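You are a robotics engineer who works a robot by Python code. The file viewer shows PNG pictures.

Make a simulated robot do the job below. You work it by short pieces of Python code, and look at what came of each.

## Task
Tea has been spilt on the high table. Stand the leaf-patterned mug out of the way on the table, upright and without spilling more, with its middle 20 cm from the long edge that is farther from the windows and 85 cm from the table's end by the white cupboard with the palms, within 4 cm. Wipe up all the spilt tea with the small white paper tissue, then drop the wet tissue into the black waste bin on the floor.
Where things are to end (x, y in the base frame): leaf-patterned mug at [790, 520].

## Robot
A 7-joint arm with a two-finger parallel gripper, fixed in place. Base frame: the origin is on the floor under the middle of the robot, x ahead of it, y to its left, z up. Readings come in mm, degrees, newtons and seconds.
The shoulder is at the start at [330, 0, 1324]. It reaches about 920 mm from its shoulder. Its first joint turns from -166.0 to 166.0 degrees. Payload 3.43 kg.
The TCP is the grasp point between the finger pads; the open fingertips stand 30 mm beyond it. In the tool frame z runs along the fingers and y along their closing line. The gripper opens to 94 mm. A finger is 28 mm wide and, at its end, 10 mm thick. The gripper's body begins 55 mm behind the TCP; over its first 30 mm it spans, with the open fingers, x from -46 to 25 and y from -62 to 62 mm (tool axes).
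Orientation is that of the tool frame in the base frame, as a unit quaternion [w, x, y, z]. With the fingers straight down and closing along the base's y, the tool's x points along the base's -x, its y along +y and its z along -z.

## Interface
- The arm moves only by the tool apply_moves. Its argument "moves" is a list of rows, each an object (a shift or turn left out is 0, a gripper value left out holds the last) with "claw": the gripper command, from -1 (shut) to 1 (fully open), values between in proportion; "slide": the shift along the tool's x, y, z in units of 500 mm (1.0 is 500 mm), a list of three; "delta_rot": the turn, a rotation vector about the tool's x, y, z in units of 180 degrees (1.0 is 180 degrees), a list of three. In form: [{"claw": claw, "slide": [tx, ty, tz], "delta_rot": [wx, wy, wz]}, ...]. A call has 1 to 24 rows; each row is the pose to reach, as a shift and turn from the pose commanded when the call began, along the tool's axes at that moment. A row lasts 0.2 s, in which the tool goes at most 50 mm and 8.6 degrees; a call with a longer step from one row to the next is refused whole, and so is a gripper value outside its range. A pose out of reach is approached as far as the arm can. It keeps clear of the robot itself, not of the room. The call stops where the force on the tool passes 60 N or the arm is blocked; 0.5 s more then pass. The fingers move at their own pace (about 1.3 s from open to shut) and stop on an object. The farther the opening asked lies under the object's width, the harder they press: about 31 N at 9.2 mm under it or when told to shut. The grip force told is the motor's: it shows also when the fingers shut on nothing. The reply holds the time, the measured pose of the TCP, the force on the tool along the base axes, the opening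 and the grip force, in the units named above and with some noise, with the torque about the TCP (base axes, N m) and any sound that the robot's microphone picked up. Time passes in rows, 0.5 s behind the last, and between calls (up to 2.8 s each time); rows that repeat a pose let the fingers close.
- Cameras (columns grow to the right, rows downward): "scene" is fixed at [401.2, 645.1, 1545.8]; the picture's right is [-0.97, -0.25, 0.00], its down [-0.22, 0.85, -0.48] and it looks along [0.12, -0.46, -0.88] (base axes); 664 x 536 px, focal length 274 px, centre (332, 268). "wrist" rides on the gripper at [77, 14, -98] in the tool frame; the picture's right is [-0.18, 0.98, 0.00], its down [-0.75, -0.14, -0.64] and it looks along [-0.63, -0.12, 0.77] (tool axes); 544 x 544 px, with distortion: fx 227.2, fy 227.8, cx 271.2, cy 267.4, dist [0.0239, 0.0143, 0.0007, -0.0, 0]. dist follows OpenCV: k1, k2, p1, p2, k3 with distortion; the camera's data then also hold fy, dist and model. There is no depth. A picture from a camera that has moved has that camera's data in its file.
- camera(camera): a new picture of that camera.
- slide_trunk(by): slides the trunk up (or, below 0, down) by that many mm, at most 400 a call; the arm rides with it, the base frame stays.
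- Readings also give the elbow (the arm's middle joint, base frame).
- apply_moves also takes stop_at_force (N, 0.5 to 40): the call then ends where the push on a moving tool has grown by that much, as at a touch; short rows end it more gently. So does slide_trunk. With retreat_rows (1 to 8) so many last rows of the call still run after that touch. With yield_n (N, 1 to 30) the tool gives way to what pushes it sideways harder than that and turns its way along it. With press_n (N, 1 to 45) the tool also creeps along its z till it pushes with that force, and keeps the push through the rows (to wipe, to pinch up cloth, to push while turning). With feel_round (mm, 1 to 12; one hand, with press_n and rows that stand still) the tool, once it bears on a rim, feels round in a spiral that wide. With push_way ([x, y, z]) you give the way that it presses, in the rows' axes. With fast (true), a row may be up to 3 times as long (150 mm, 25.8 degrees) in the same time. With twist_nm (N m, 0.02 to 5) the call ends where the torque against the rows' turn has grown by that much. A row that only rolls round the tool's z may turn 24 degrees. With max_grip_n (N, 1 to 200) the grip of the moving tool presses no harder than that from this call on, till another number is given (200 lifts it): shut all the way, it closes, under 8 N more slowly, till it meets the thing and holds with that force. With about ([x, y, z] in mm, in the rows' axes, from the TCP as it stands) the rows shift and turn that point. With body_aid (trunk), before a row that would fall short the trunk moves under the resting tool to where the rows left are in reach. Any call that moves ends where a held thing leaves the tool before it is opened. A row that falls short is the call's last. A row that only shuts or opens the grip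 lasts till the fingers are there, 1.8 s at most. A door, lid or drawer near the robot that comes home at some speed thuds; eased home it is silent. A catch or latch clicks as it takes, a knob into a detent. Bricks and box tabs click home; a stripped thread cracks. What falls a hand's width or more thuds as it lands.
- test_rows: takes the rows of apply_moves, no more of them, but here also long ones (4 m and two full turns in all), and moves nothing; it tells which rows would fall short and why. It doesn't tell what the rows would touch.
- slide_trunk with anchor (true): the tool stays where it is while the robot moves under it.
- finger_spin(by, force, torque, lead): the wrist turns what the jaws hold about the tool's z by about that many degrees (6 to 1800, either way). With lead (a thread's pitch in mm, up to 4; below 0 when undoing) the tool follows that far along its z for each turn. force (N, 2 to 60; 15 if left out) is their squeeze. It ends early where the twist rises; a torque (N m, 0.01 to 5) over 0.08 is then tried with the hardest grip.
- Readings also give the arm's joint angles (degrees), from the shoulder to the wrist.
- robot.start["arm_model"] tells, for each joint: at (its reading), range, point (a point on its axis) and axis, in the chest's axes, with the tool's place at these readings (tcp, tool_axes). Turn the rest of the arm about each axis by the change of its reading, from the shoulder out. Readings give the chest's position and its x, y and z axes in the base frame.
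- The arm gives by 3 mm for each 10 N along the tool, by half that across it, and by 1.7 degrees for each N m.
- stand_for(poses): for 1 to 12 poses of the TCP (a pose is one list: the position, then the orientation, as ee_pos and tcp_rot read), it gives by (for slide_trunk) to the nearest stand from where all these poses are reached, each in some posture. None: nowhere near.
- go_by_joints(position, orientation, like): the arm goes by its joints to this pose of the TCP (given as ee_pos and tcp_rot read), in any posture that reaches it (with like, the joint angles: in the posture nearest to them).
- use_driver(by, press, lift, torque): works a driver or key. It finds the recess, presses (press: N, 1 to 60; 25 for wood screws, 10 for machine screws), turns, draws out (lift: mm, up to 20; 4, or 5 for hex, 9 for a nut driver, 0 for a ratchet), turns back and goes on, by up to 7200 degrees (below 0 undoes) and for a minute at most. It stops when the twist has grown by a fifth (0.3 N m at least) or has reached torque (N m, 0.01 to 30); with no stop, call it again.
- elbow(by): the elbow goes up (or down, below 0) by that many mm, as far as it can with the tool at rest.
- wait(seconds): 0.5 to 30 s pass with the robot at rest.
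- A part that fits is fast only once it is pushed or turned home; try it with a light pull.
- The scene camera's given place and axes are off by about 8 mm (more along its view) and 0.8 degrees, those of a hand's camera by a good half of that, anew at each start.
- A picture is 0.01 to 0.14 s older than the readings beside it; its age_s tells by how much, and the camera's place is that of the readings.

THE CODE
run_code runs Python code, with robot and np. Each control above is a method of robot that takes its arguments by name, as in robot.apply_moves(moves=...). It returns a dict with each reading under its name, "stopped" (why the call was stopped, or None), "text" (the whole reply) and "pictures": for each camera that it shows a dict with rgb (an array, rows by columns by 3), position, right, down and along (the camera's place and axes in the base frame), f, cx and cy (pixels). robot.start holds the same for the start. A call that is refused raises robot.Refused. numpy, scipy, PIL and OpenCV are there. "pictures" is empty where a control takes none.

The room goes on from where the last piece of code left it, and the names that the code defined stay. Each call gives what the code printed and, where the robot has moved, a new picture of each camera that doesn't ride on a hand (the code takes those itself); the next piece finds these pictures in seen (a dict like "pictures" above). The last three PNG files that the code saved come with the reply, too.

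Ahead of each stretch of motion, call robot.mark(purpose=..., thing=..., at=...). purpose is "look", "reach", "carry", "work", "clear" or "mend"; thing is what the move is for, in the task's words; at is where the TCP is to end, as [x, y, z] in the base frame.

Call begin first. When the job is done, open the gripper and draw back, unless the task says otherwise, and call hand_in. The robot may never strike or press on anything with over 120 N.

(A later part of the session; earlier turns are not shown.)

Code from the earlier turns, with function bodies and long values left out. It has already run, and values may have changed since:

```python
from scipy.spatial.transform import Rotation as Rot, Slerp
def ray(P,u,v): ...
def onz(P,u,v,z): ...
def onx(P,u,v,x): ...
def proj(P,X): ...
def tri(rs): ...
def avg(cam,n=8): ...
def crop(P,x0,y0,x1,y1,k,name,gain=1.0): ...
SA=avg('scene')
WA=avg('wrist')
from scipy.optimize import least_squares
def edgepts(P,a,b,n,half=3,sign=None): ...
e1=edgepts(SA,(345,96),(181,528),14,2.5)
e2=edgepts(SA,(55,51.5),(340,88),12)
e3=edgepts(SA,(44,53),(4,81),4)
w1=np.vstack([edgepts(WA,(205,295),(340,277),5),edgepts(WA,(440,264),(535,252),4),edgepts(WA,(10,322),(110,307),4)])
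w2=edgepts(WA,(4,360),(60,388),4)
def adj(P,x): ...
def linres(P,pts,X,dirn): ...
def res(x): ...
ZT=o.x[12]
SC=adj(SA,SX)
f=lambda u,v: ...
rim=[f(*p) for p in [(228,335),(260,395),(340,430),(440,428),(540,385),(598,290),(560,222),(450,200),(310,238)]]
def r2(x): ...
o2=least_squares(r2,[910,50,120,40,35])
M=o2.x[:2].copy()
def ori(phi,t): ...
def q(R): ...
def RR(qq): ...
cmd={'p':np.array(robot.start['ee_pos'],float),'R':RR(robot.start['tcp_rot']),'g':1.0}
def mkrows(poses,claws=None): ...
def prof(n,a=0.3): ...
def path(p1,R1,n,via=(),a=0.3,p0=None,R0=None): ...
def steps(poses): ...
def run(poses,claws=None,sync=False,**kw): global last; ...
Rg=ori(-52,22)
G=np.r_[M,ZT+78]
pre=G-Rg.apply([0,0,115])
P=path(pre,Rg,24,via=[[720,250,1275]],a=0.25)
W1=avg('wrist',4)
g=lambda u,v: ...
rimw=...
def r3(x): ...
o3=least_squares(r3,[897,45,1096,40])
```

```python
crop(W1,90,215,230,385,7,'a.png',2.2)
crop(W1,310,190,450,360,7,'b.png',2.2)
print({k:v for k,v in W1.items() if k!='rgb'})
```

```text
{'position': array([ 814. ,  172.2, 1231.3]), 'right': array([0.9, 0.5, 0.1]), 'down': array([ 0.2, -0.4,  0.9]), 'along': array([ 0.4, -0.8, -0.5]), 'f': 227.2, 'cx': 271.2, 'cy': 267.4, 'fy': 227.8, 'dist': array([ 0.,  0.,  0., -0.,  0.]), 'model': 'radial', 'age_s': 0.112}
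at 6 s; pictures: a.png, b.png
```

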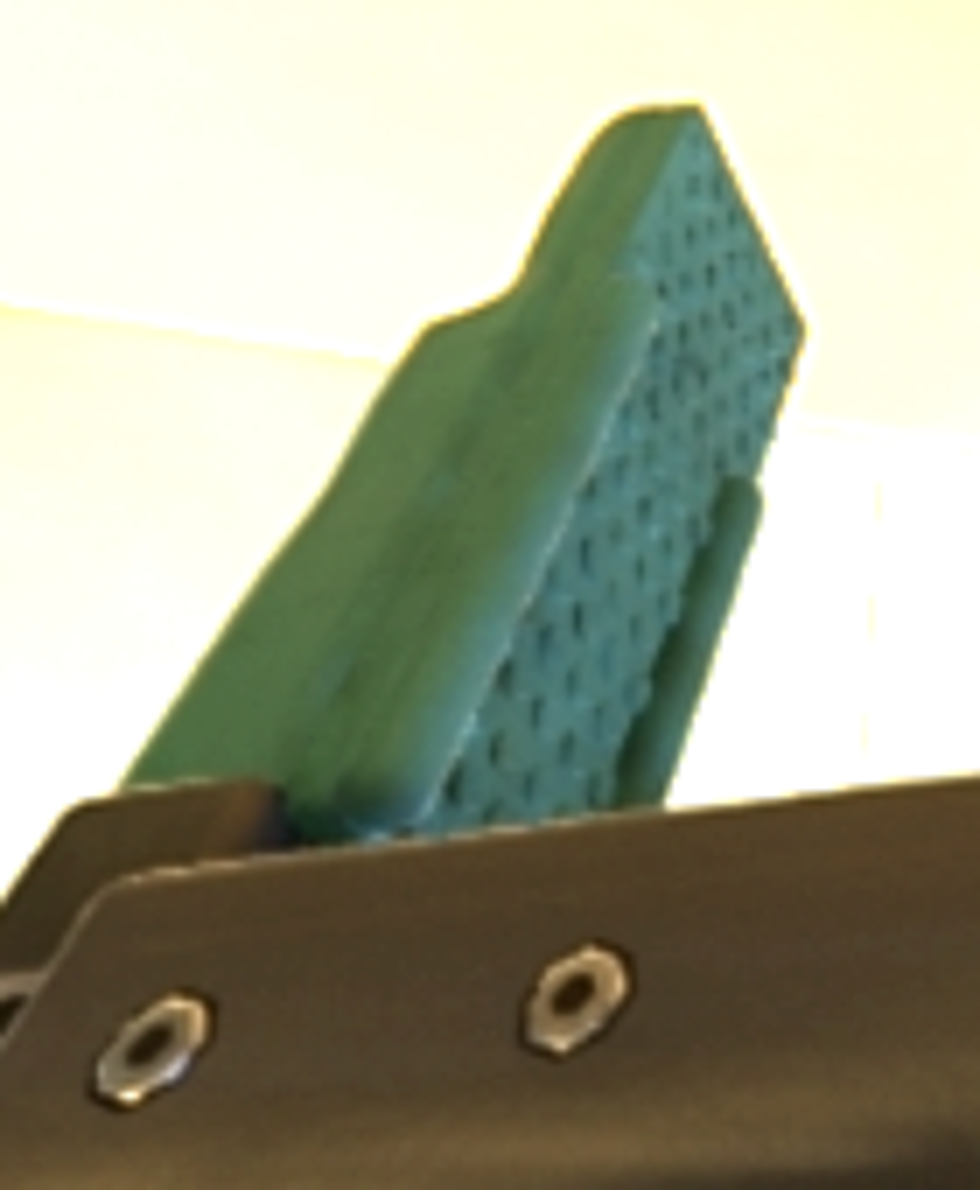

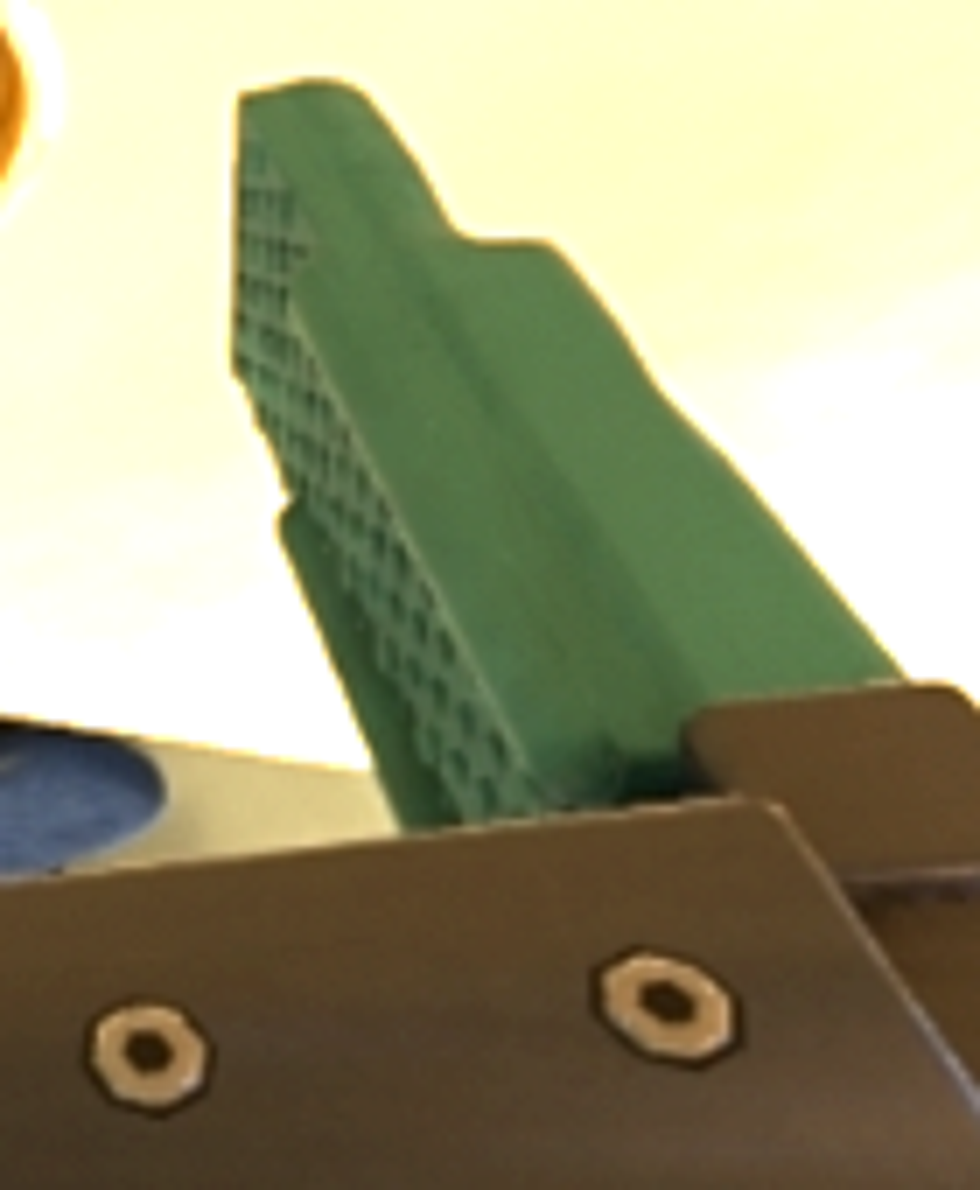

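```python
fa=lambda u,v:(90+u/7-.5,215+v/7-.5); fb=lambda u,v:(310+u/7-.5,190+v/7-.5)
pairs=[(fa(700,104),fb(238,94)),(fa(807,332),fb(232,372)),(fa(150,1048),fb(667,1003)),(fa(577,997),fb(148,1053)),(fa(763,500),fb(278,522))]
Rm1=RR(last['tcp_rot']);pm1=np.array(last['ee_pos'])
R0=RR(robot.start['tcp_rot'])
# nominal camera in tool frame
CT=dict(W1)
for k in('right','down','along'):CT[k]=(Rm1.inv().apply(W1[k])+R0.inv().apply(WA[k]))/2
CT['position']=(Rm1.inv().apply(W1['position']-pm1)+R0.inv().apply(WA['position']-np.array(robot.start['ee_pos'])))/2
print(CT['position'])
def wadj(P,x):
    A=np.stack([P['right'],P['down'],P['along']],1);B=np.stack([CT['right'],CT['down'],CT['along']],1);Rt=A@B.T
    return adj(P,np.r_[Rt@x[:3],Rt@x[3:6]])
fc=lambda u,v:(220+u/8-.5,100+v/8-.5)
rimw=[fc(*p) for p in [(122,890),(150,775),(260,665),(470,602),(640,640),(750,735),(788,830),(750,940),(630,1040),(450,1086),(260,1052),(155,975)]]
w3=np.vstack([edgepts(W1,(4,245.5),(140,265.5),6),edgepts(W1,(212,277),(355,298),6)]); w4=edgepts(W1,(465,296),(540,282),4)
sp_pairs=[(f(945,692),g(372,256)),(f(935,828),g(360,147))]
def res(x):
    S=adj(SA,x[:6]);W=wadj(WA,x[6:12]);V=wadj(W1,x[6:12]);C=adj(CT,x[6:12]);z,xe,ye,xf=x[12:16];m=x[16:20]
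    r=linres(S,e1,[xe,0,z],[0,1,0])+linres(S,e2,[0,ye,z],[1,0,0])+linres(S,e3,[xf,0,z],[0,1,0])+linres(W,w1,[xe,0,z],[0,1,0])+linres(W,w2,[0,ye,z],[1,0,0])+linres(V,w3,[0,ye,z],[1,0,0])+linres(V,w4,[xf,0,z],[0,1,0])
    r=list(np.array(r)/0.5)
    r+=list(x[:3]/.6)+list(x[3:6]/8)+list(x[6:9]/.4)+list(x[9:12]/4)+[(xe-590)/4,(ye+330)/4]
    r+=list((onz(S,337.7,248.2,0)-onz(W,138.2,194.7,0))[:2]/12)
    r+=list((onz(S,329.5,352,0)-onz(W,236,152.7,0))[:2]/8)
    r+=list((onz(S,420.3,381,0)-onz(W,208.5,14.5,0))[:2]/8)
    for a,b in sp_pairs: r+=list((onz(S,*a,z)-onz(V,*b,z))[:2]/4)
    r+=[(np.linalg.norm(onz(S,*p,m[2])[:2]-m[:2])-m[3]-.7)/2 for p in rim]+[(np.linalg.norm(onz(V,*p,m[2])[:2]-m[:2])-m[3])/.8 for p in rimw]
    for i,(a,b) in enumerate(pairs):
        X=x[20+3*i:23+3*i];r+=list((proj(C,[X*[1,-1,1],X])-[a,b]).ravel()/.4)
    r+=[(x[22]-30)/1,(x[25]-30)/1,(x[20]+x[23])/1,(x[21]-x[24])/.3,(x[21]-48)/2]
    return r
x0=np.r_[np.zeros(12),980,590,-330,1820,900,40,1085,40,14,47,30,-14,47,30,25,45,-60,25,25,-60,-14,45,10]
o=least_squares(res,x0);np.set_printoptions(precision=2);print(o.x[:6],o.x[6:12],o.x[12:16],o.x[16:20],o.x[20:].reshape(-1,3),o.cost,sep='\n')
print(np.sqrt(np.diag(np.linalg.inv(o.jac.T@o.jac)))[:20]);print(o.fun)
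```

```text
[ 77.7  13.  -97.3]
[  0.83  -0.69  -0.5    0.21  -4.79 -21.26]
[-0.19 -0.19 -0.23 -1.01  2.73  2.66]
[ 977.83  594.25 -324.23 1826.76]
[ 911.61   31.82 1076.72   40.24]
[[ 13.35  47.27  30.14]
 [-13.54  47.27  29.69]
 [ 23.52  39.14 -62.24]
 [ 23.26  21.51 -62.1 ]
 [-11.53  44.89   4.62]]
45.90108838878868
[0.17 0.12 0.09 1.81 3.04 3.21 0.08 0.13 0.1  1.4  0.31 2.19 2.11 1.35
 2.84 6.64 2.07 3.27 3.38 0.7 ]
[ 0.07  0.2   0.15  0.1   0.05 -0.2  -0.06 -0.12 -0.16 -0.04 -0.08  0.03
 -0.01 -0.05 -0.12  0.08  0.19  0.18  0.05  0.42  0.03  0.02  0.14  0.13
 -0.02  0.1  -0.43 -0.34 -0.39 -0.38 -0.15 -0.03  0.23 -0.15  0.2   0.24
  0.29  0.25  0.28 -0.14 -0.17  0.16 -0.03  0.11  0.13  0.06  0.07  0.21
  0.15  0.03 -0.01 -0.11 -0.11 -0.08 -0.47 -0.71 -0.18 -0.29 -0.61 -2.38
 -2.28 -0.15  6.33  1.39 -1.15 -0.84  0.03 -0.6  -2.66 -0.47 -0.48 -0.58
 -0.25  0.68  0.66  1.06  1.44 -0.89  0.75  0.25  1.08  0.06  0.56  0.76
 -0.2  -0.24  0.28  0.36 -0.35  0.26  0.85  0.32 -0.74  0.33  0.63  0.62
 -0.29 -0.45  0.39  1.24 -0.26 -1.49 -0.18  0.09  0.5   0.16 -0.57 -0.05
 -0.31 -0.61 -0.04  0.6   0.45  1.63 -0.06 -1.66 -0.06 -0.5   0.04  0.44
 -0.03 -0.25  0.02  0.23 -0.18 -1.29  0.16  1.2   0.14 -0.31 -0.19  0.01
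 -0.37]
at 6 s; pictures: none, as the robot has not moved
```

```python
o=least_squares(res,o.x,loss='soft_l1');print(o.x[:6],o.x[6:12],o.x[12:16],o.x[16:20],sep='\n')
WX=o.x[6:12];SX=o.x[:6];ZT=o.x[12];M=o.x[16:18].copy();ZR=o.x[18]
Rg=ori(-56,22);G=np.r_[M,ZR-32];pre=G-Rg.apply([0,0,76])
P=path(pre,Rg,5);print(steps(P))
robot.mark(purpose='reach',thing='leaf-patterned mug',at=[float(v) for v in G])
run(P,1.0)
W2=avg('wrist',4);crop(W2,180,100,380,300,6,'a.png',1.3)
```

```text
[  0.7   -0.62  -0.56   2.38  -4.45 -23.71]
[-0.24 -0.22 -0.26 -0.39  2.68  1.89]
[ 977.77  594.81 -324.48 1819.2 ]
[ 912.46   30.83 1075.39   40.7 ]
(np.float64(17.585774506415042), np.float64(1.049248471539614))
clock: 7.2
ee_pos: [895.8, 53.8, 1113.6]
tcp_rot: [0.168, 0.46, 0.867, -0.092]
wrist_force: [0.5, -0.1, -0.6]
torque: [-0.02, 0.0, -0.03]
grip_width: 94.2
finger_force: 0.0
joint angles: [-53.8, 72.7, 72.6, 81.8, -81.8, -85.4, 32.2]
elbow: [569.9, 266.6, 1224.5]
joints allow a turn about the tool's z of: [140.0, -210.0]
trunk travel left (down, up): [-519.0, 91.0]
chest position: [330.0, 0.7, 1322.7]
chest axes: [[1.0, 0.0, -0.0002], [0.0, 1.0, -0.0001], [0.0002, 0.0001, 1.0]]
at 7 s; pictures: scene, a.png
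```

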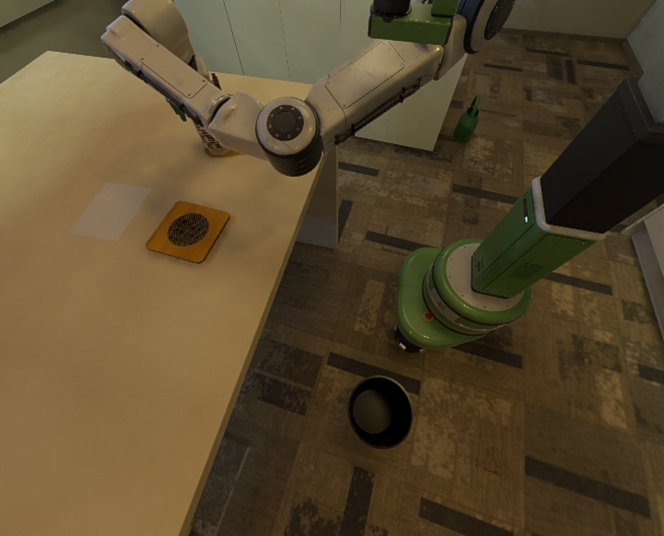

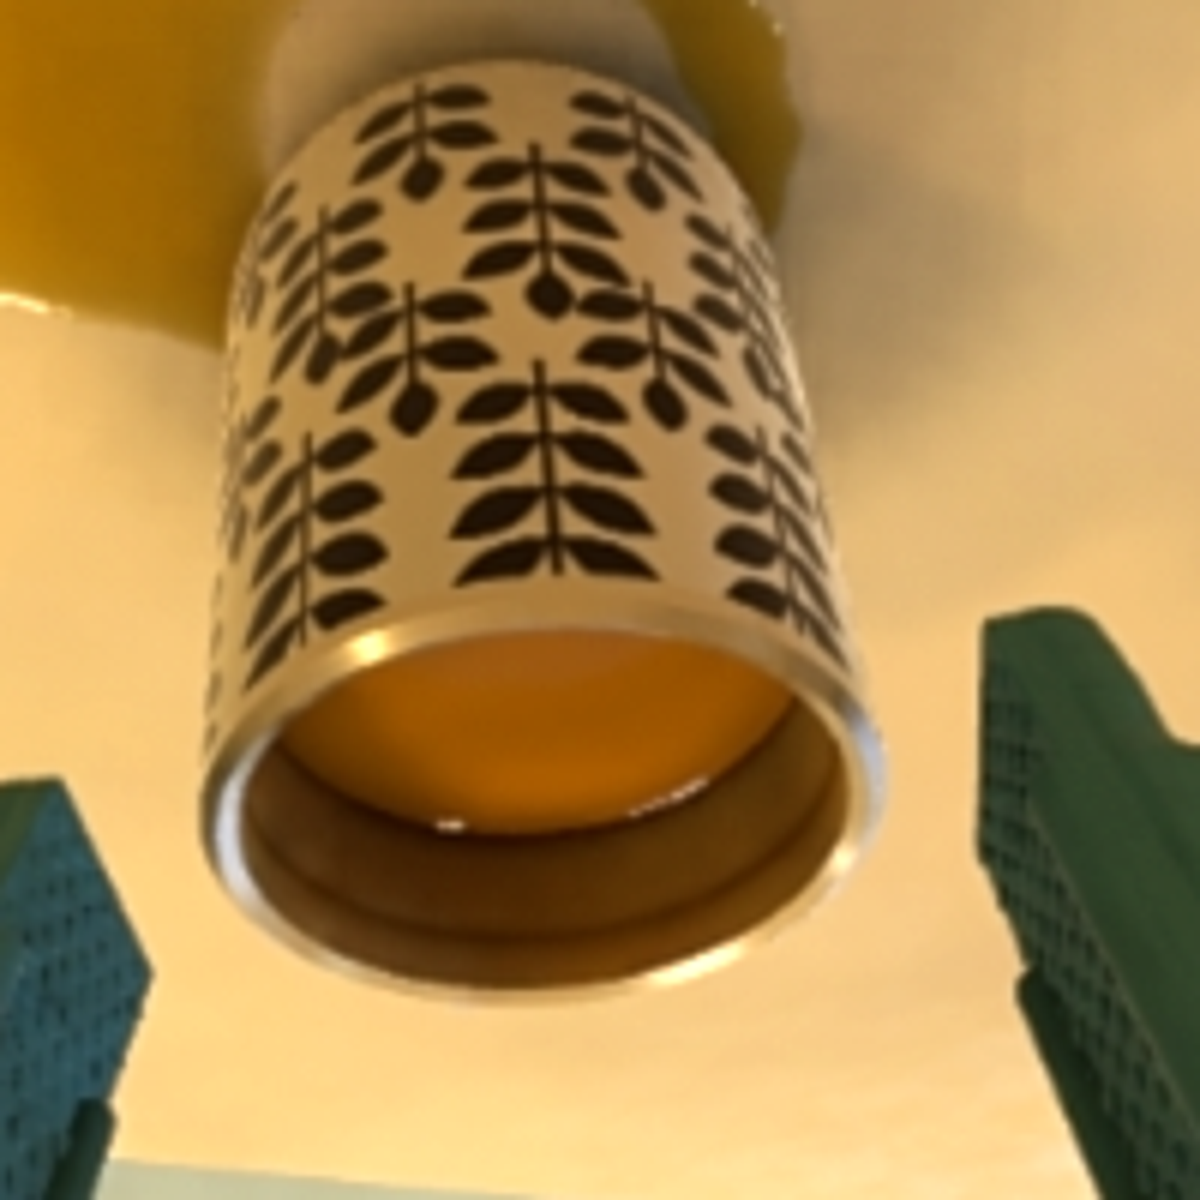

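```python
fd=lambda u,v:(180+u/6-.5,100+v/6-.5)
rimw2=[fd(*p) for p in [(198,825),(240,710),(350,630),(560,586),(720,608),(840,682),(886,775),(850,880),(730,968),(540,1003),(350,978),(240,908)]]
V1=wadj(W1,WX);V2=wadj(W2,WX)
oo=least_squares(lambda x:[np.linalg.norm(onz(V1,*p,x[2])[:2]-x[:2])-x[3] for p in rimw]+[np.linalg.norm(onz(V2,*p,x[2])[:2]-x[:2])-x[3] for p in rimw2],[912,31,1076,40]);print(oo.x,oo.fun)
for a,b in [((484,343),(551,296)),((351,440),(413,410)),((350,224),(420,178)),((592,452),(667,408)),((474,403),(538,360))]:
    X,e=tri([ray(V1,*fc(*a)),ray(V2,*fd(*b))]);print(X,e[0],np.linalg.norm(X[:2]-oo.x[:2]))
print('in tool',RR(last['tcp_rot']).inv().apply(oo.x[:3]-np.array(last['ee_pos'])))
print('base near edge',[np.linalg.norm(onz(V2,*fd(510,58),z)[:2]-oo.x[:2]) for z in (975,980,985,990)])
```

```text
[ 908.76   37.45 1082.45   38.96] [ 0.4   0.3   0.8   1.11 -0.4  -1.69 -0.87 -0.73 -0.27 -0.17 -0.25  0.46
 -0.73 -0.35  0.21  0.34  0.34 -0.17  0.17  0.99  2.13 -0.08 -0.46 -1.07]
[ 900.69   66.48 1027.51] 0.5786040547543565 30.127745209282562
[ 886.19   58.92 1044.18] 0.7392384437624979 31.150394527339603
[ 888.45   58.81 1001.65] 0.3277885731970682 29.472299444133487
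[ 910.12   71.6  1047.79] 0.9064094343208868 34.172919198450565
[ 898.2    66.42 1039.72] 0.5538076993365282 30.836944928814496
in tool [-7.57  1.74 36.68]
base near edge [np.float64(26.819512306143416), np.float64(29.375554630037193), np.float64(31.938285927833302), np.float64(34.50621588781629)]
at 7 s; pictures: none, as the robot has not moved
```

```python
ZR=1079
oo=least_squares(lambda x:[np.linalg.norm(onz(V2,*p,ZR)[:2]-x[:2])-x[2] for p in rimw2],[912,31,40]);print(oo.x)
M=oo.x[:2].copy();G=np.r_[M,ZR-31]
P=path(G,Rg,8);print(steps(P))
robot.mark(purpose='reach',thing='leaf-patterned mug',at=[float(v) for v in G])
r=run(P,1.0,stop_at_force=4)
if not r['stopped']:
    run([(G,Rg)],-1.0,max_grip_n=30)
W3=avg('wrist',4);crop(W3,0,0,544,544,2,'a.png',1.1)
```

```text
[911.78  33.2   40.58]
(np.float64(11.748771592458326), np.float64(1.7890620083232284e-15))
clock: 10.5
ee_pos: [912.3, 33.3, 1047.8]
tcp_rot: [0.168, 0.46, 0.867, -0.092]
wrist_force: [-0.6, -0.3, -0.6]
torque: [-0.02, 0.02, 0.0]
grip_width: 94.2
finger_force: 0.1
joint angles: [-50.9, 68.0, 75.8, 77.4, -77.7, -79.9, 34.1]
elbow: [578.6, 247.3, 1194.2]
joints allow a turn about the tool's z of: [130.0, -210.0]
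trunk travel left (down, up): [-519.0, 91.0]
chest position: [330.2, -0.2, 1323.7]
chest axes: [[1.0, 0.0, -0.0002], [0.0, 1.0, -0.0001], [0.0002, 0.0001, 1.0]]
clock: 12.1
ee_pos: [911.8, 32.7, 1047.5]
tcp_rot: [0.168, 0.461, 0.867, -0.09]
wrist_force: [-1.4, 0.4, 0.5]
mean force: [-0.44, -0.09, 0.17]
torque: [0.06, -0.05, 0.01]
grip_width: 83.4
finger_force: 30.9
joint angles: [-50.9, 68.0, 75.8, 77.7, -77.5, -79.8, 34.1]
elbow: [578.6, 247.3, 1194.2]
joints allow a turn about the tool's z of: [140.0, -210.0]
trunk travel left (down, up): [-519.0, 91.0]
chest position: [330.2, -0.3, 1323.7]
chest axes: [[1.0, 0.0, -0.0003], [0.0, 1.0, -0.0001], [0.0003, 0.0001, 1.0]]
at 12 s; pictures: scene, a.png
```

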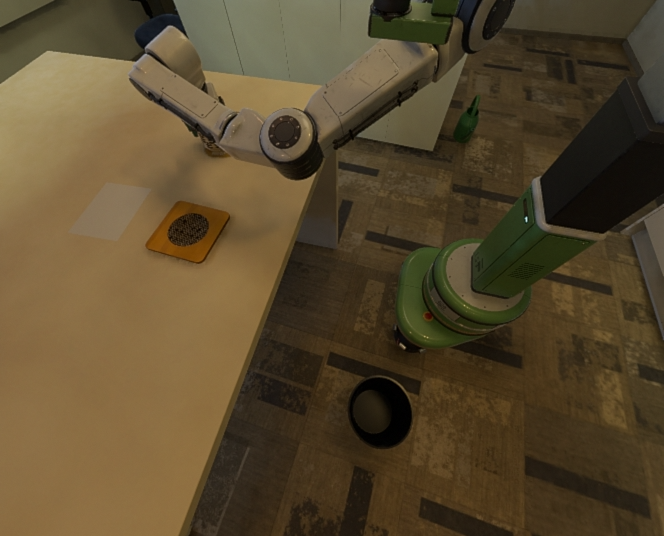

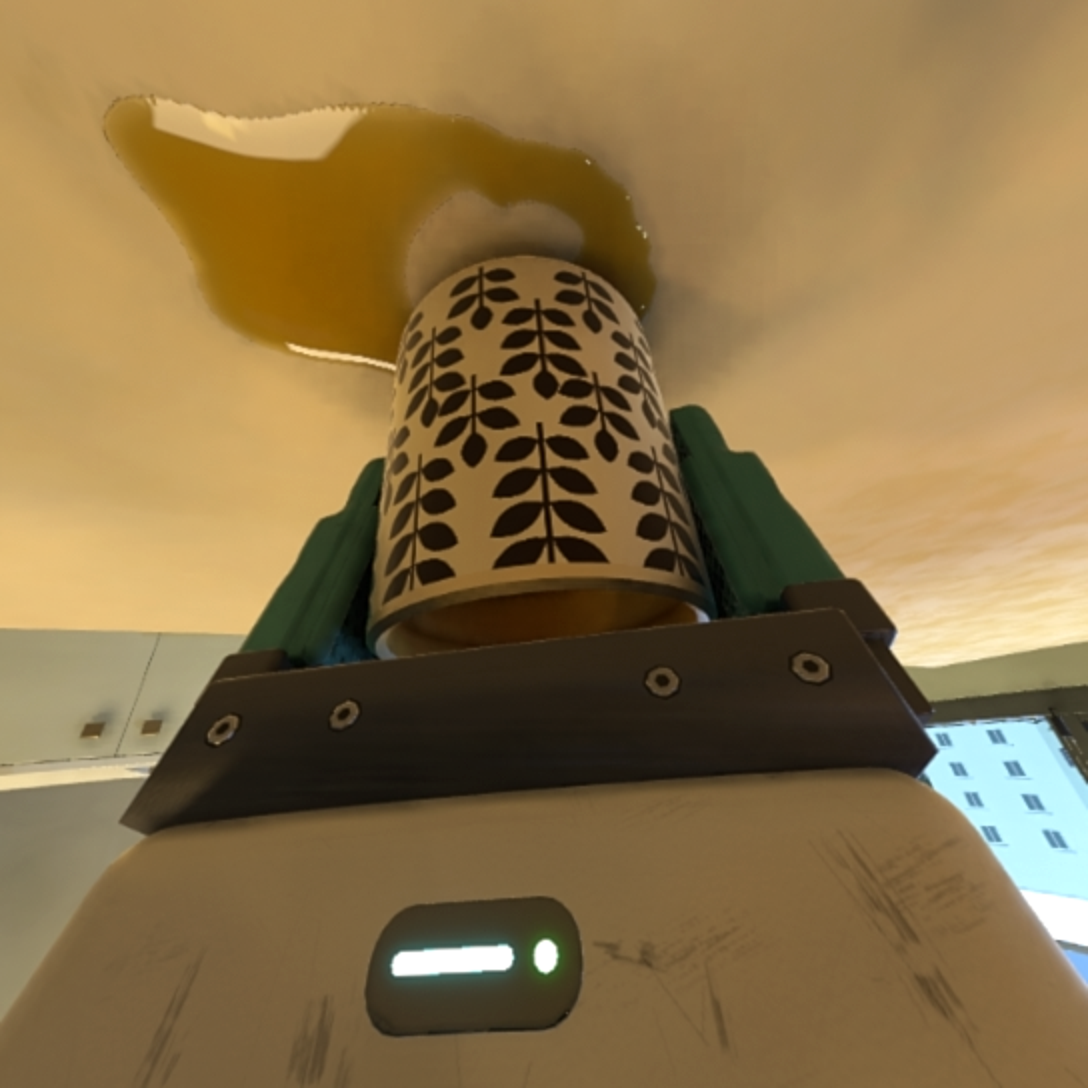

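```python
robot.mark(purpose='carry',thing='leaf-patterned mug',at=[790,520,float(G[2])])
P=path(G+[0,0,50],Rg,7,a=0.5)
run(P,-1.0)
W4=avg('wrist',4);crop(W4,0,0,544,544,2,'a.png',1.1)
```

```text
clock: 14.0
ee_pos: [911.0, 32.4, 1099.7]
tcp_rot: [0.168, 0.461, 0.867, -0.09]
wrist_force: [0.8, 0.2, -5.5]
torque: [0.02, 0.0, 0.0]
grip_width: 83.4
finger_force: 31.0
joint angles: [-50.4, 72.6, 73.7, 79.0, -81.0, -83.1, 31.6]
elbow: [585.2, 253.3, 1224.8]
joints allow a turn about the tool's z of: [140.0, -210.0]
trunk travel left (down, up): [-519.0, 91.0]
chest position: [331.1, 0.9, 1323.5]
chest axes: [[1.0, 0.0, -0.0004], [0.0, 1.0, -0.0001], [0.0004, 0.0001, 1.0]]
at 14 s; pictures: scene, a.png
```

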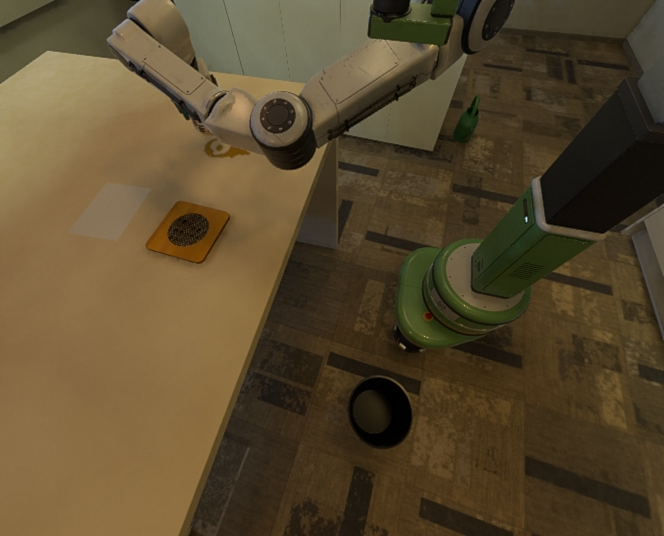

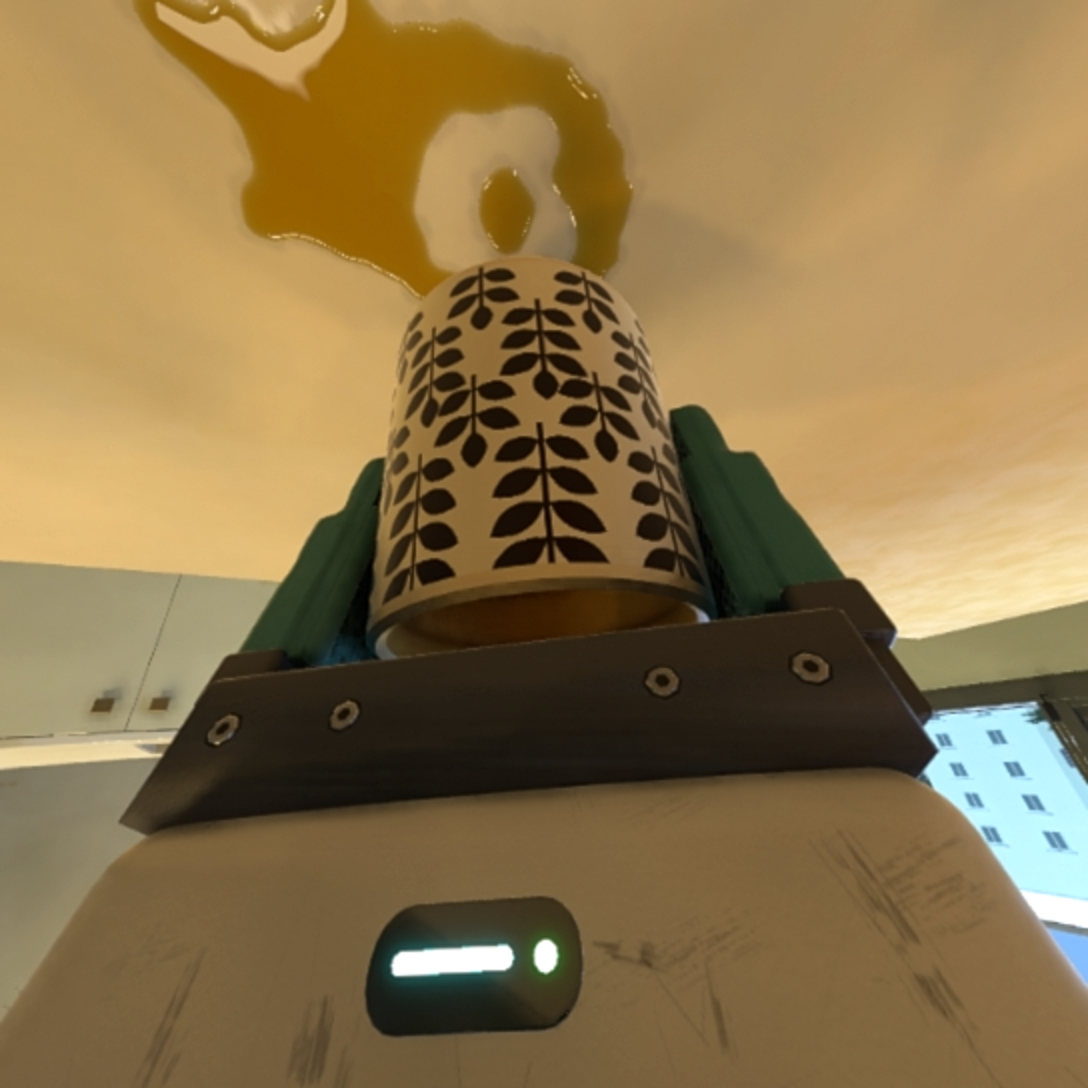

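```python
Rp=ori(10,22);T=np.array([790,520,G[2]])
P=path(T+[0,0,14],Rp,24,via=[[850,280,G[2]+70],[792,510,G[2]+75],[790,520,G[2]+70]],a=0.4)
print(steps(P),robot.test_rows(moves=mkrows(P))['text']);print(np.array([p for p,_ in P])[10:]-[0,0,G[2]])
print([round(float(np.degrees(np.arccos((R*Rg.inv()).apply([0,0,1])[2].clip(-1,1)))),2) for _,R in P])
run(P,-1.0)
W5=avg('wrist',4);crop(W5,0,0,544,544,2,'a.png',1.1)
```

```text
(np.float64(33.25446774559055), np.float64(4.116253879855404)) every row is in reach
[[855.15 259.1   64.35]
 [847.06 291.33  65.69]
 [838.98 323.57  66.77]
 [830.89 355.82  67.51]
 [822.81 388.07  67.78]
 [814.91 419.65  67.33]
 [807.46 449.44  65.8 ]
 [800.75 476.33  62.55]
 [795.14 498.96  56.24]
 [791.4  514.15  44.51]
 [790.2  519.13  30.56]
 [790.02 519.92  20.57]
 [790.   520.    15.28]
 [790.   520.    14.  ]]
[0.0, 0.0, 0.0, 0.0, 0.0, 0.0, 0.0, 0.0, 0.0, 0.0, 0.0, 0.0, 0.0, 0.0, 0.0, 0.0, 0.0, 0.0, 0.0, 0.0, 0.0, 0.0, 0.0, 0.0]
clock: 19.2
ee_pos: [790.3, 519.0, 1062.7]
tcp_rot: [0.189, -0.084, 0.978, 0.016]
wrist_force: [0.9, 0.4, -4.8]
torque: [0.01, 0.02, 0.03]
grip_width: 83.4
finger_force: 30.9
joint angles: [-80.2, 73.1, 68.3, 50.8, -72.3, -75.1, 24.9]
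elbow: [423.1, 346.6, 1230.6]
joints allow a turn about the tool's z of: [140.0, -200.0]
trunk travel left (down, up): [-519.0, 91.0]
chest position: [330.0, 0.7, 1323.5]
chest axes: [[1.0, 0.0, -0.0004], [0.0, 1.0, -0.0003], [0.0004, 0.0003, 1.0]]
at 19 s; pictures: scene, a.png
```

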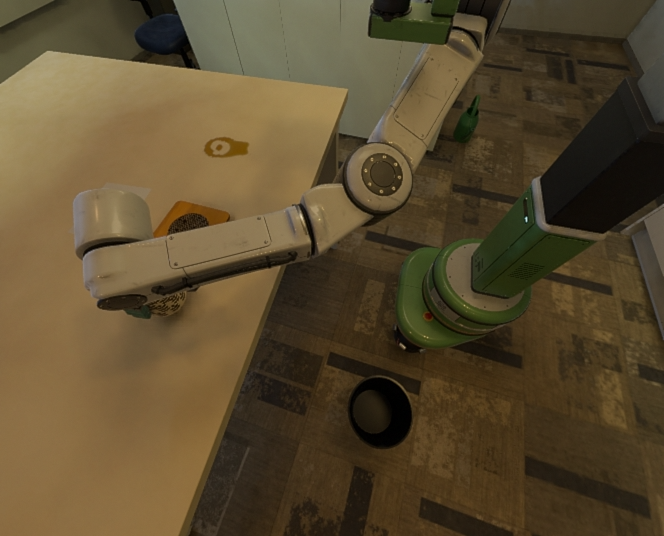

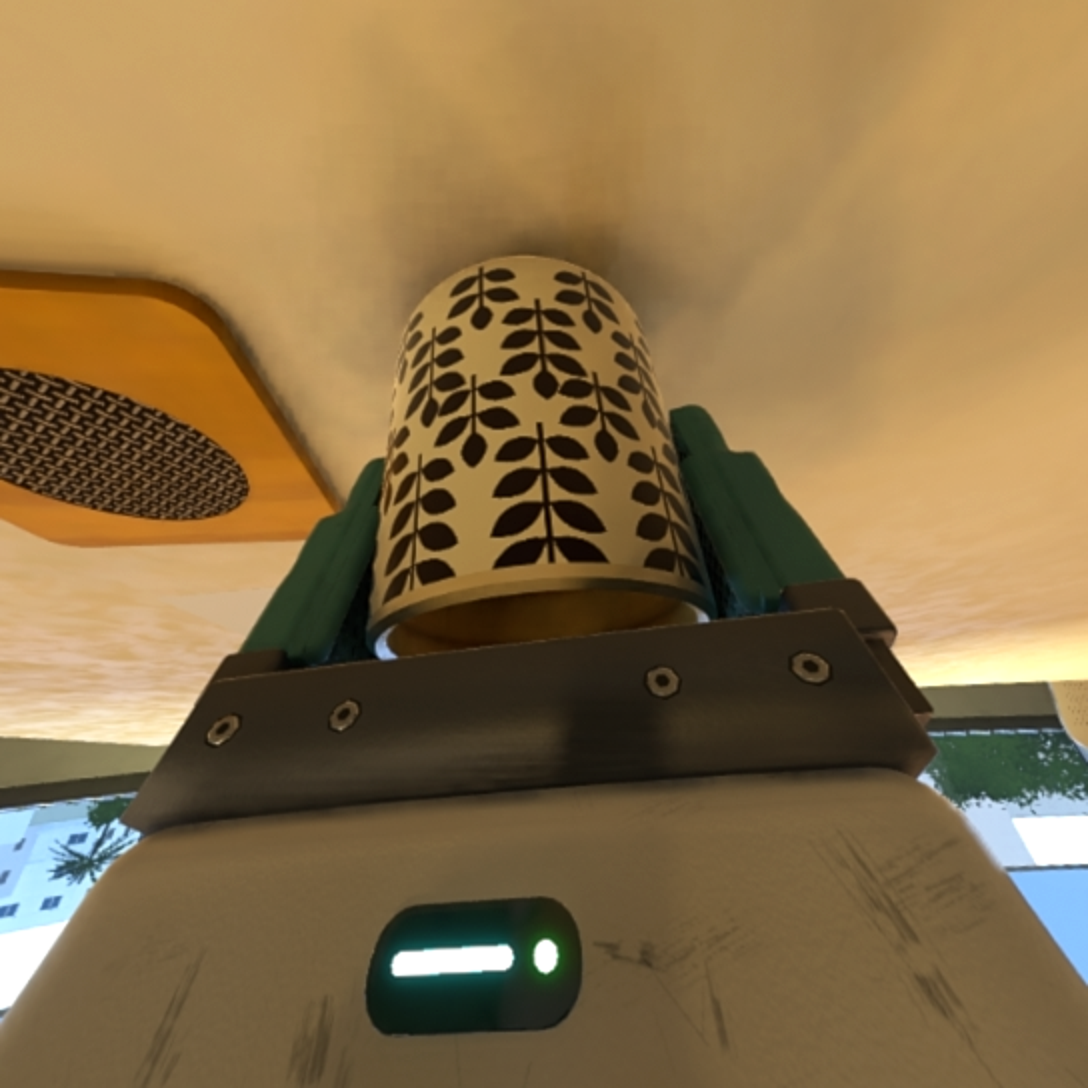

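```python
P=[(T+[0,0,dz],Rp) for dz in (11,7,4,2,0.5,-1,-2,-3)]
r=run(P,-1.0,stop_at_force=5)
SB=avg('scene');crop(SB,180,120,280,180,12,'a.png',1.5)
```

```text
clock: 21.5
ee_pos: [789.7, 518.0, 1048.0]
tcp_rot: [0.189, -0.083, 0.978, 0.016]
wrist_force: [-1.3, -0.4, -4.1]
torque: [-0.04, -0.03, -0.04]
grip_width: 83.4
finger_force: 31.1
joint angles: [-80.2, 71.9, 68.3, 50.4, -71.6, -74.2, 25.5]
elbow: [425.6, 347.7, 1221.8]
joints allow a turn about the tool's z of: [140.0, -200.0]
trunk travel left (down, up): [-520.0, 90.0]
chest position: [329.8, 0.6, 1323.5]
chest axes: [[1.0, 0.0, -0.0002], [0.0, 1.0, -0.0002], [0.0002, 0.0002, 1.0]]
stopped in row 8: the force on the tool changed by as much as was asked; the commanded pose now lies on the row's line, as far along as the tool got
(synced)
at 22 s; pictures: scene, a.png
```

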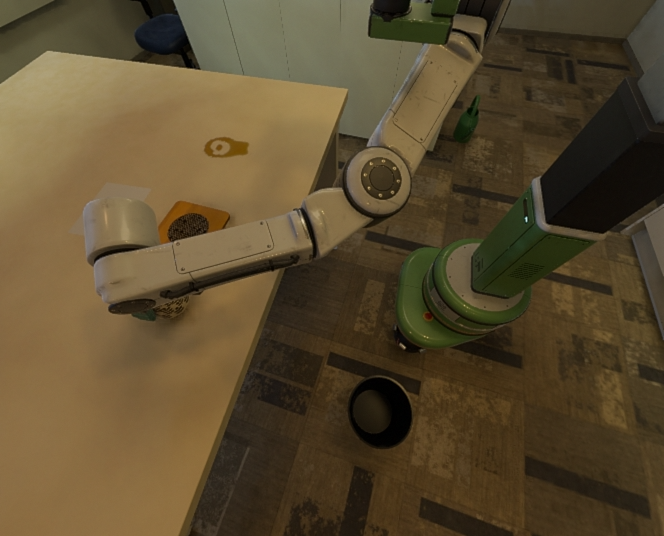

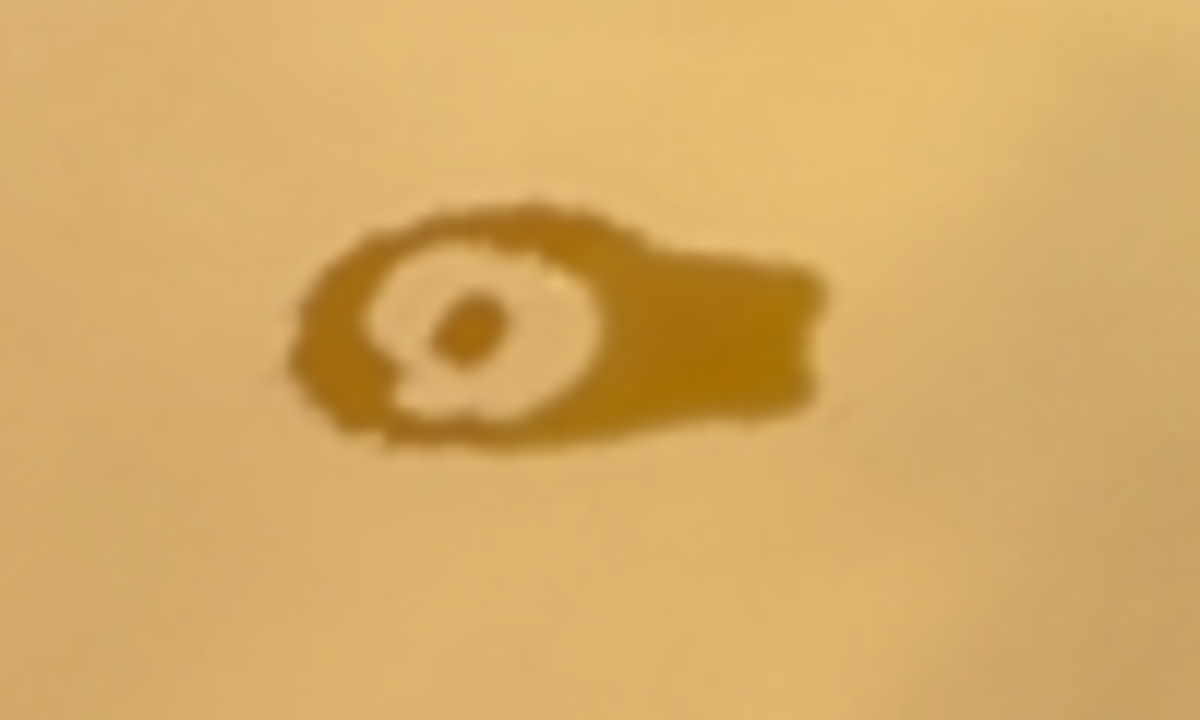

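```python
robot.mark(purpose='clear',thing='leaf-patterned mug',at=[float(v) for v in cmd['p']-Rp.apply([0,0,100])])
run([(cmd['p']+[0,0,-0.8],cmd['R'])],1.0)
SC=adj(SA,SX)
tis=np.array([onz(SC,50+u/5-.5,80+v/5-.5,ZT) for u,v in [(283,512),(507,543),(337,804),(90,763)]]);print('tissue',tis,tis.mean(0))
print(' coaster',[onz(SC,50+u/5-.5,80+v/5-.5,ZT+8)[:2] for u,v in [(640,598),(908,665),(760,922),(470,840)]])
V5=wadj(W5,WX);print(onz(V5,*g(165,598),ZT))
fs=lambda u,v:(180+u/12-.5,120+v/12-.5)
spill=np.array([onz(SC,*fs(*p),ZT)[:2] for p in [(290,360),(310,285),(380,232),(535,203),(640,238),(820,270),(812,405),(660,428),(520,452),(390,445),(330,420)]]);print(spill)
for xy in [(1082,325),(1065,320),(1050,315),(1040,300)]:
  for phi in (0,22):
    out=[]
    for t in (15,20,25,30,35,40,45):
        R=ori(phi,t);p=np.array([*xy,ZT])-R.apply([14,0,30]);out.append((t,robot.stand_for(poses=[[*map(float,p),*q(R)]])['text']))
    print(xy,phi,out)
```

```text
clock: 22.3
ee_pos: [790.0, 518.2, 1047.7]
tcp_rot: [0.189, -0.083, 0.978, 0.016]
wrist_force: [-0.5, -0.4, 0.0]
torque: [-0.02, 0.0, 0.03]
grip_width: 93.9
finger_force: 0.1
joint angles: [-80.1, 71.9, 68.2, 50.2, -71.6, -74.2, 25.6]
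elbow: [423.2, 345.4, 1222.8]
joints allow a turn about the tool's z of: [140.0, -200.0]
trunk travel left (down, up): [-520.0, 90.0]
chest position: [329.7, 0.5, 1323.6]
chest axes: [[1.0, 0.0, -0.0002], [0.0, 1.0, -0.0002], [0.0002, 0.0002, 1.0]]
tissue [[1144.31  248.95  977.77]
 [1011.32  241.08  977.77]
 [1000.46  410.67  977.77]
 [1134.17  417.88  977.77]] [1072.57  329.65  977.77]
 coaster [array([914.22, 265.22]), array([761.11, 273.96]), array([766.4 , 425.43]), array([918.62, 417.22])]
[1011.21  244.71  977.77]
[[941.21  69.04]
 [948.77  42.74]
 [940.45  20.48]
 [906.82   1.46]
 [875.36   7.9 ]
 [826.55   8.99]
 [809.86  55.16]
 [842.65  70.97]
 [872.23  86.33]
 [903.92  91.17]
 [922.01  86.42]]
(1082, 325) 0 [(15, 'by: None'), (20, 'by: None'), (25, 'by: None'), (30, 'by: None'), (35, 'by: None'), (40, 'by: None'), (45, 'by: -200.0')]
(1082, 325) 22 [(15, 'by: None'), (20, 'by: None'), (25, 'by: None'), (30, 'by: None'), (35, 'by: None'), (40, 'by: -100.0'), (45, 'by: -100.0')]
(1065, 320) 0 [(15, 'by: None'), (20, 'by: None'), (25, 'by: None'), (30, 'by: None'), (35, 'by: None'), (40, 'by: -100.0'), (45, 'by: -100.0')]
(1065, 320) 22 [(15, 'by: None'), (20, 'by: None'), (25, 'by: None'), (30, 'by: None'), (35, 'by: -100.0'), (40, 'by: -100.0'), (45, 'by: -100.0')]
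(1050, 315) 0 [(15, 'by: None'), (20, 'by: None'), (25, 'by: None'), (30, 'by: None'), (35, 'by: -100.0'), (40, 'by: -100.0'), (45, 'by: -100.0')]
(1050, 315) 22 [(15, 'by: None'), (20, 'by: None'), (25, 'by: None'), (30, 'by: -100.0'), (35, 'by: -100.0'), (40, 'by: -100.0'), (45, 'by: -100.0')]
(1040, 300) 0 [(15, 'by: None'), (20, 'by: None'), (25, 'by: None'), (30, 'by: -100.0'), (35, 'by: -100.0'), (40, 'by: -100.0'), (45, 'by: -100.0')]
(1040, 300) 22 [(15, 'by: None'), (20, 'by: None'), (25, 'by: None'), (30, 'by: -100.0'), (35, 'by: -100.0'), (40, 'by: -100.0'), (45, 'by: -100.0')]
at 22 s; pictures: scene
```

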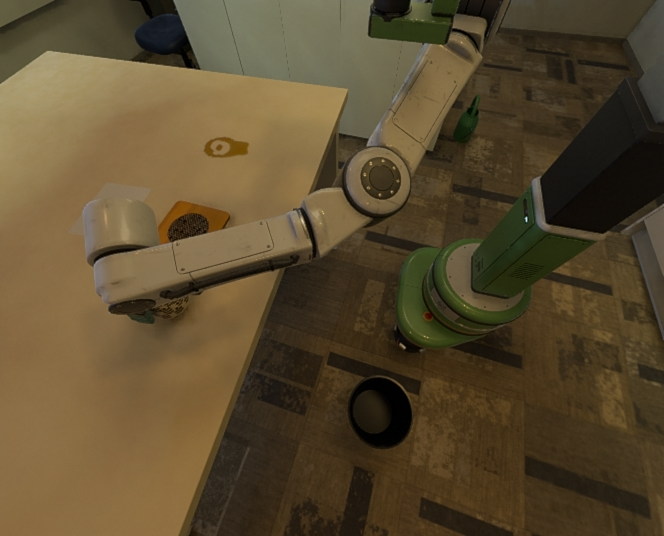

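```python
def poly(pts,rad=30,res=1.0):
    # polyline with rounded corners, densely sampled
    pts=[np.array(p,float) for p in pts];out=[pts[0]]
    rads=rad if np.ndim(rad) else [rad]*(len(pts)-2)
    for i in range(1,len(pts)-1):
        a,b,c=pts[i-1],pts[i],pts[i+1];la=np.linalg.norm(b-a);lc=np.linalg.norm(c-b)
        r=rads[i-1];ra=min(r,la*(.5 if i>1 else .95));rc=min(r,lc*(.5 if i<len(pts)-2 else .95))
        s=b+(a-b)/la*ra;e=b+(c-b)/lc*rc
        for u in np.linspace(0,1,25): out.append((1-u)**2*s+2*u*(1-u)*b+u*u*e)
    out.append(pts[-1]);B=np.array(out)
    L=np.r_[0,np.cumsum(np.linalg.norm(np.diff(B,axis=0),axis=1)+1e-9)]
    return (lambda s:np.array([np.interp(s,L,B[:,j]) for j in range(3)])),L[-1]
def sm(u): u=np.clip(u,0,1);return u*u*(3-2*u)
claw=lambda w:w/47.1-1
Rt=ori(9,34);C=np.array([1054,326,ZT]);Pt=C-Rt.apply([13.5,0,30])
p0=cmd['p'].copy();fn,L=poly([p0,p0+[-8,-1,118],Pt+[0,0,135]],rad=40)
sl=Slerp([0,1],Rot.concatenate([cmd['R'],Rt]));ss=prof(17,0.35)*L
P=[(fn(s),sl(sm((s-90)/(L-90)))) for s in ss];cl=[1+(claw(56)-1)*sm((s-170)/(L-220)) for s in ss]
print(steps(P),robot.test_rows(moves=mkrows(P))['text']);print(np.array([p for p,_ in P]))
if 'every row' in robot.test_rows(moves=mkrows(P))['text']:
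    robot.mark(purpose='reach',thing='small white paper tissue',at=[float(v) for v in Pt])
    run(P,cl)
    W6=avg('wrist',4);crop(W6,0,0,544,544,2,'a.png',1.1)
```

```text
(np.float64(35.66620129094188), np.float64(1.8957844059647657)) every row is in reach
[[ 789.53  517.98 1049.75]
 [ 788.83  517.89 1060.06]
 [ 787.55  517.73 1078.9 ]
 [ 785.75  517.51 1105.44]
 [ 784.51  516.55 1137.69]
 [ 801.91  502.57 1161.88]
 [ 830.73  481.74 1161.52]
 [ 859.63  460.95 1159.35]
 [ 888.53  440.17 1157.19]
 [ 917.43  419.38 1155.02]
 [ 946.33  398.6  1152.85]
 [ 974.97  378.   1150.7 ]
 [1001.18  359.15 1148.73]
 [1022.74  343.65 1147.12]
 [1038.04  332.64 1145.97]
 [1046.41  326.62 1145.34]
 [1048.48  325.13 1145.19]]
clock: 26.0
ee_pos: [1049.6, 326.2, 1146.9]
tcp_rot: [0.291, -0.078, 0.953, 0.023]
wrist_force: [-0.6, 0.1, 0.4]
torque: [-0.01, 0.02, 0.01]
grip_width: 56.0
finger_force: 0.1
joint angles: [-45.3, 81.7, 62.0, 31.8, -66.8, -63.4, 9.0]
elbow: [612.9, 239.4, 1287.0]
joints allow a turn about the tool's z of: [160.0, -180.0]
trunk travel left (down, up): [-520.0, 90.0]
chest position: [329.8, 0.5, 1323.7]
chest axes: [[1.0, 0.0, -0.0002], [0.0, 1.0, -0.0001], [0.0002, 0.0001, 1.0]]
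at 26 s; pictures: scene, a.png
```

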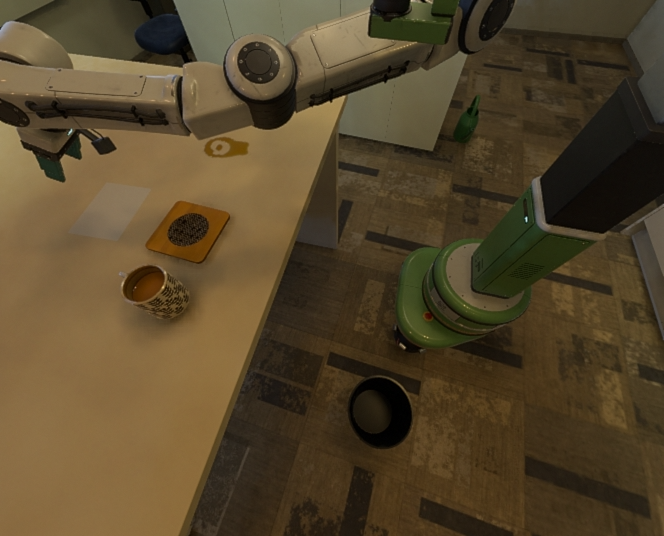

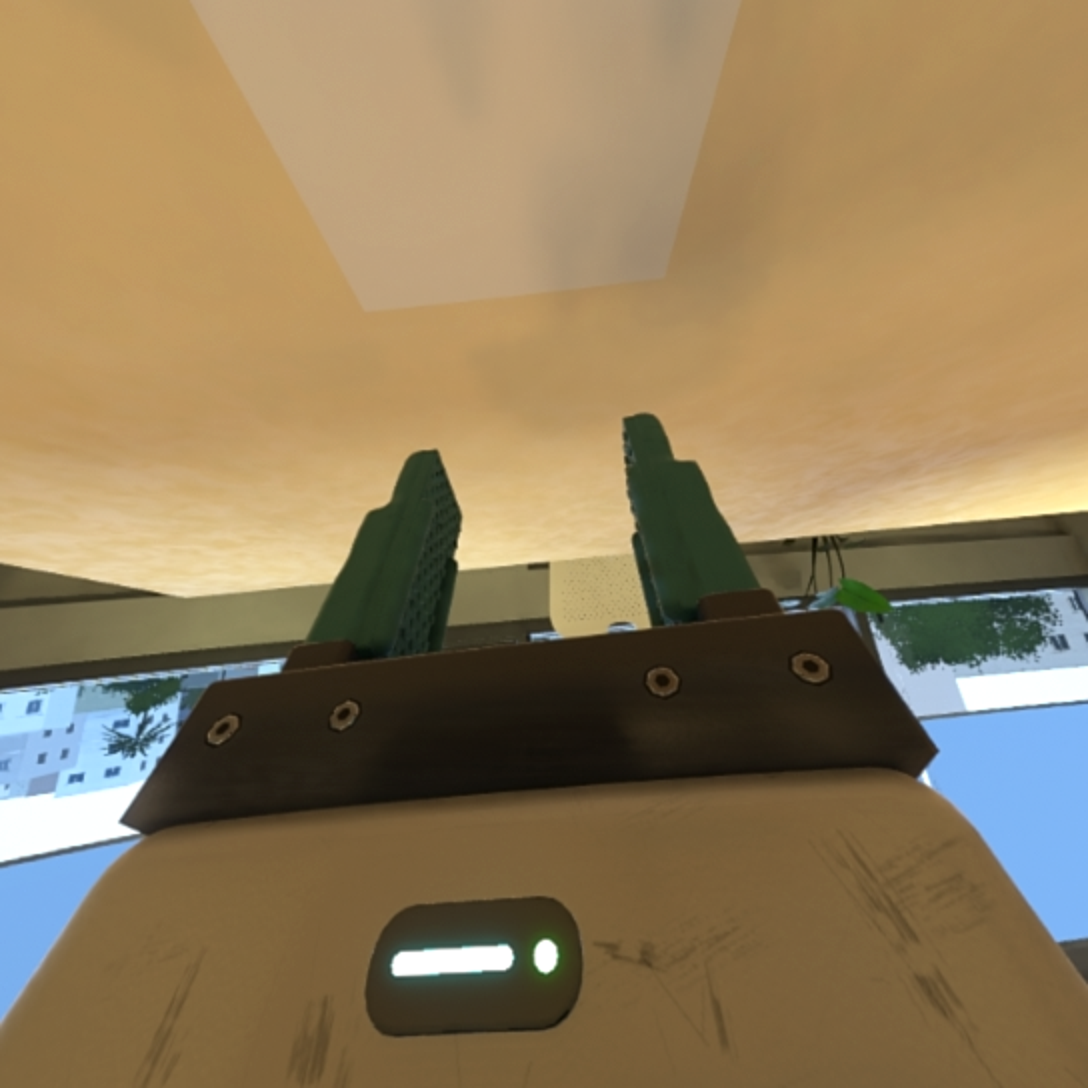

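```python
V6=wadj(W6,WX);print([onz(V6,*g(*p),ZT) for p in [(366,311),(665,277),(192,1),(741,1)]])
print(tri([ray(V6,*g(366,311)),ray(SC,50+283/5-.5,80+512/5-.5)]),tri([ray(V6,*g(665,277)),ray(SC,50+90/5-.5,80+763/5-.5)]))
robot.mark(purpose='reach',thing='small white paper tissue',at=[float(v) for v in Pt])
last=robot.slide_trunk(by=-115);print(last['text'])
cmd['p']=cmd['p']+[0,0,-115]
W7=avg('wrist',4);crop(W7,0,0,544,544,2,'a.png',1.1)
```

```text
[array([1146.49,  246.37,  977.77]), array([1137.95,  417.24,  977.77]), array([1027.99,  240.05,  977.77]), array([1031.96,  411.86,  977.77])]
(array([1154.33,  243.61,  970.36]), [np.float64(0.04028211176327708), np.float64(0.04028211176338594)]) (array([1137.83,  417.24,  976.37]), [np.float64(1.1074748491008632), np.float64(1.1074748491003867)])
clock: 27.8
ee_pos: [1048.1, 326.9, 1032.7]
tcp_rot: [0.292, -0.078, 0.953, 0.024]
wrist_force: [0.0, -0.2, -0.1]
torque: [0.0, 0.0, 0.02]
grip_width: 56.0
finger_force: 0.1
joint angles: [-45.5, 82.4, 63.8, 31.6, -68.6, -62.9, 8.8]
elbow: [614.2, 239.4, 1175.8]
trunk travel left (down, up): [-405.0, 205.0]
chest position: [329.8, 0.0, 1207.9]
chest axes: [[1.0, 0.0, -0.0002], [0.0, 1.0, -0.0001], [0.0002, 0.0001, 1.0]]
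at 28 s; pictures: scene, a.png
```

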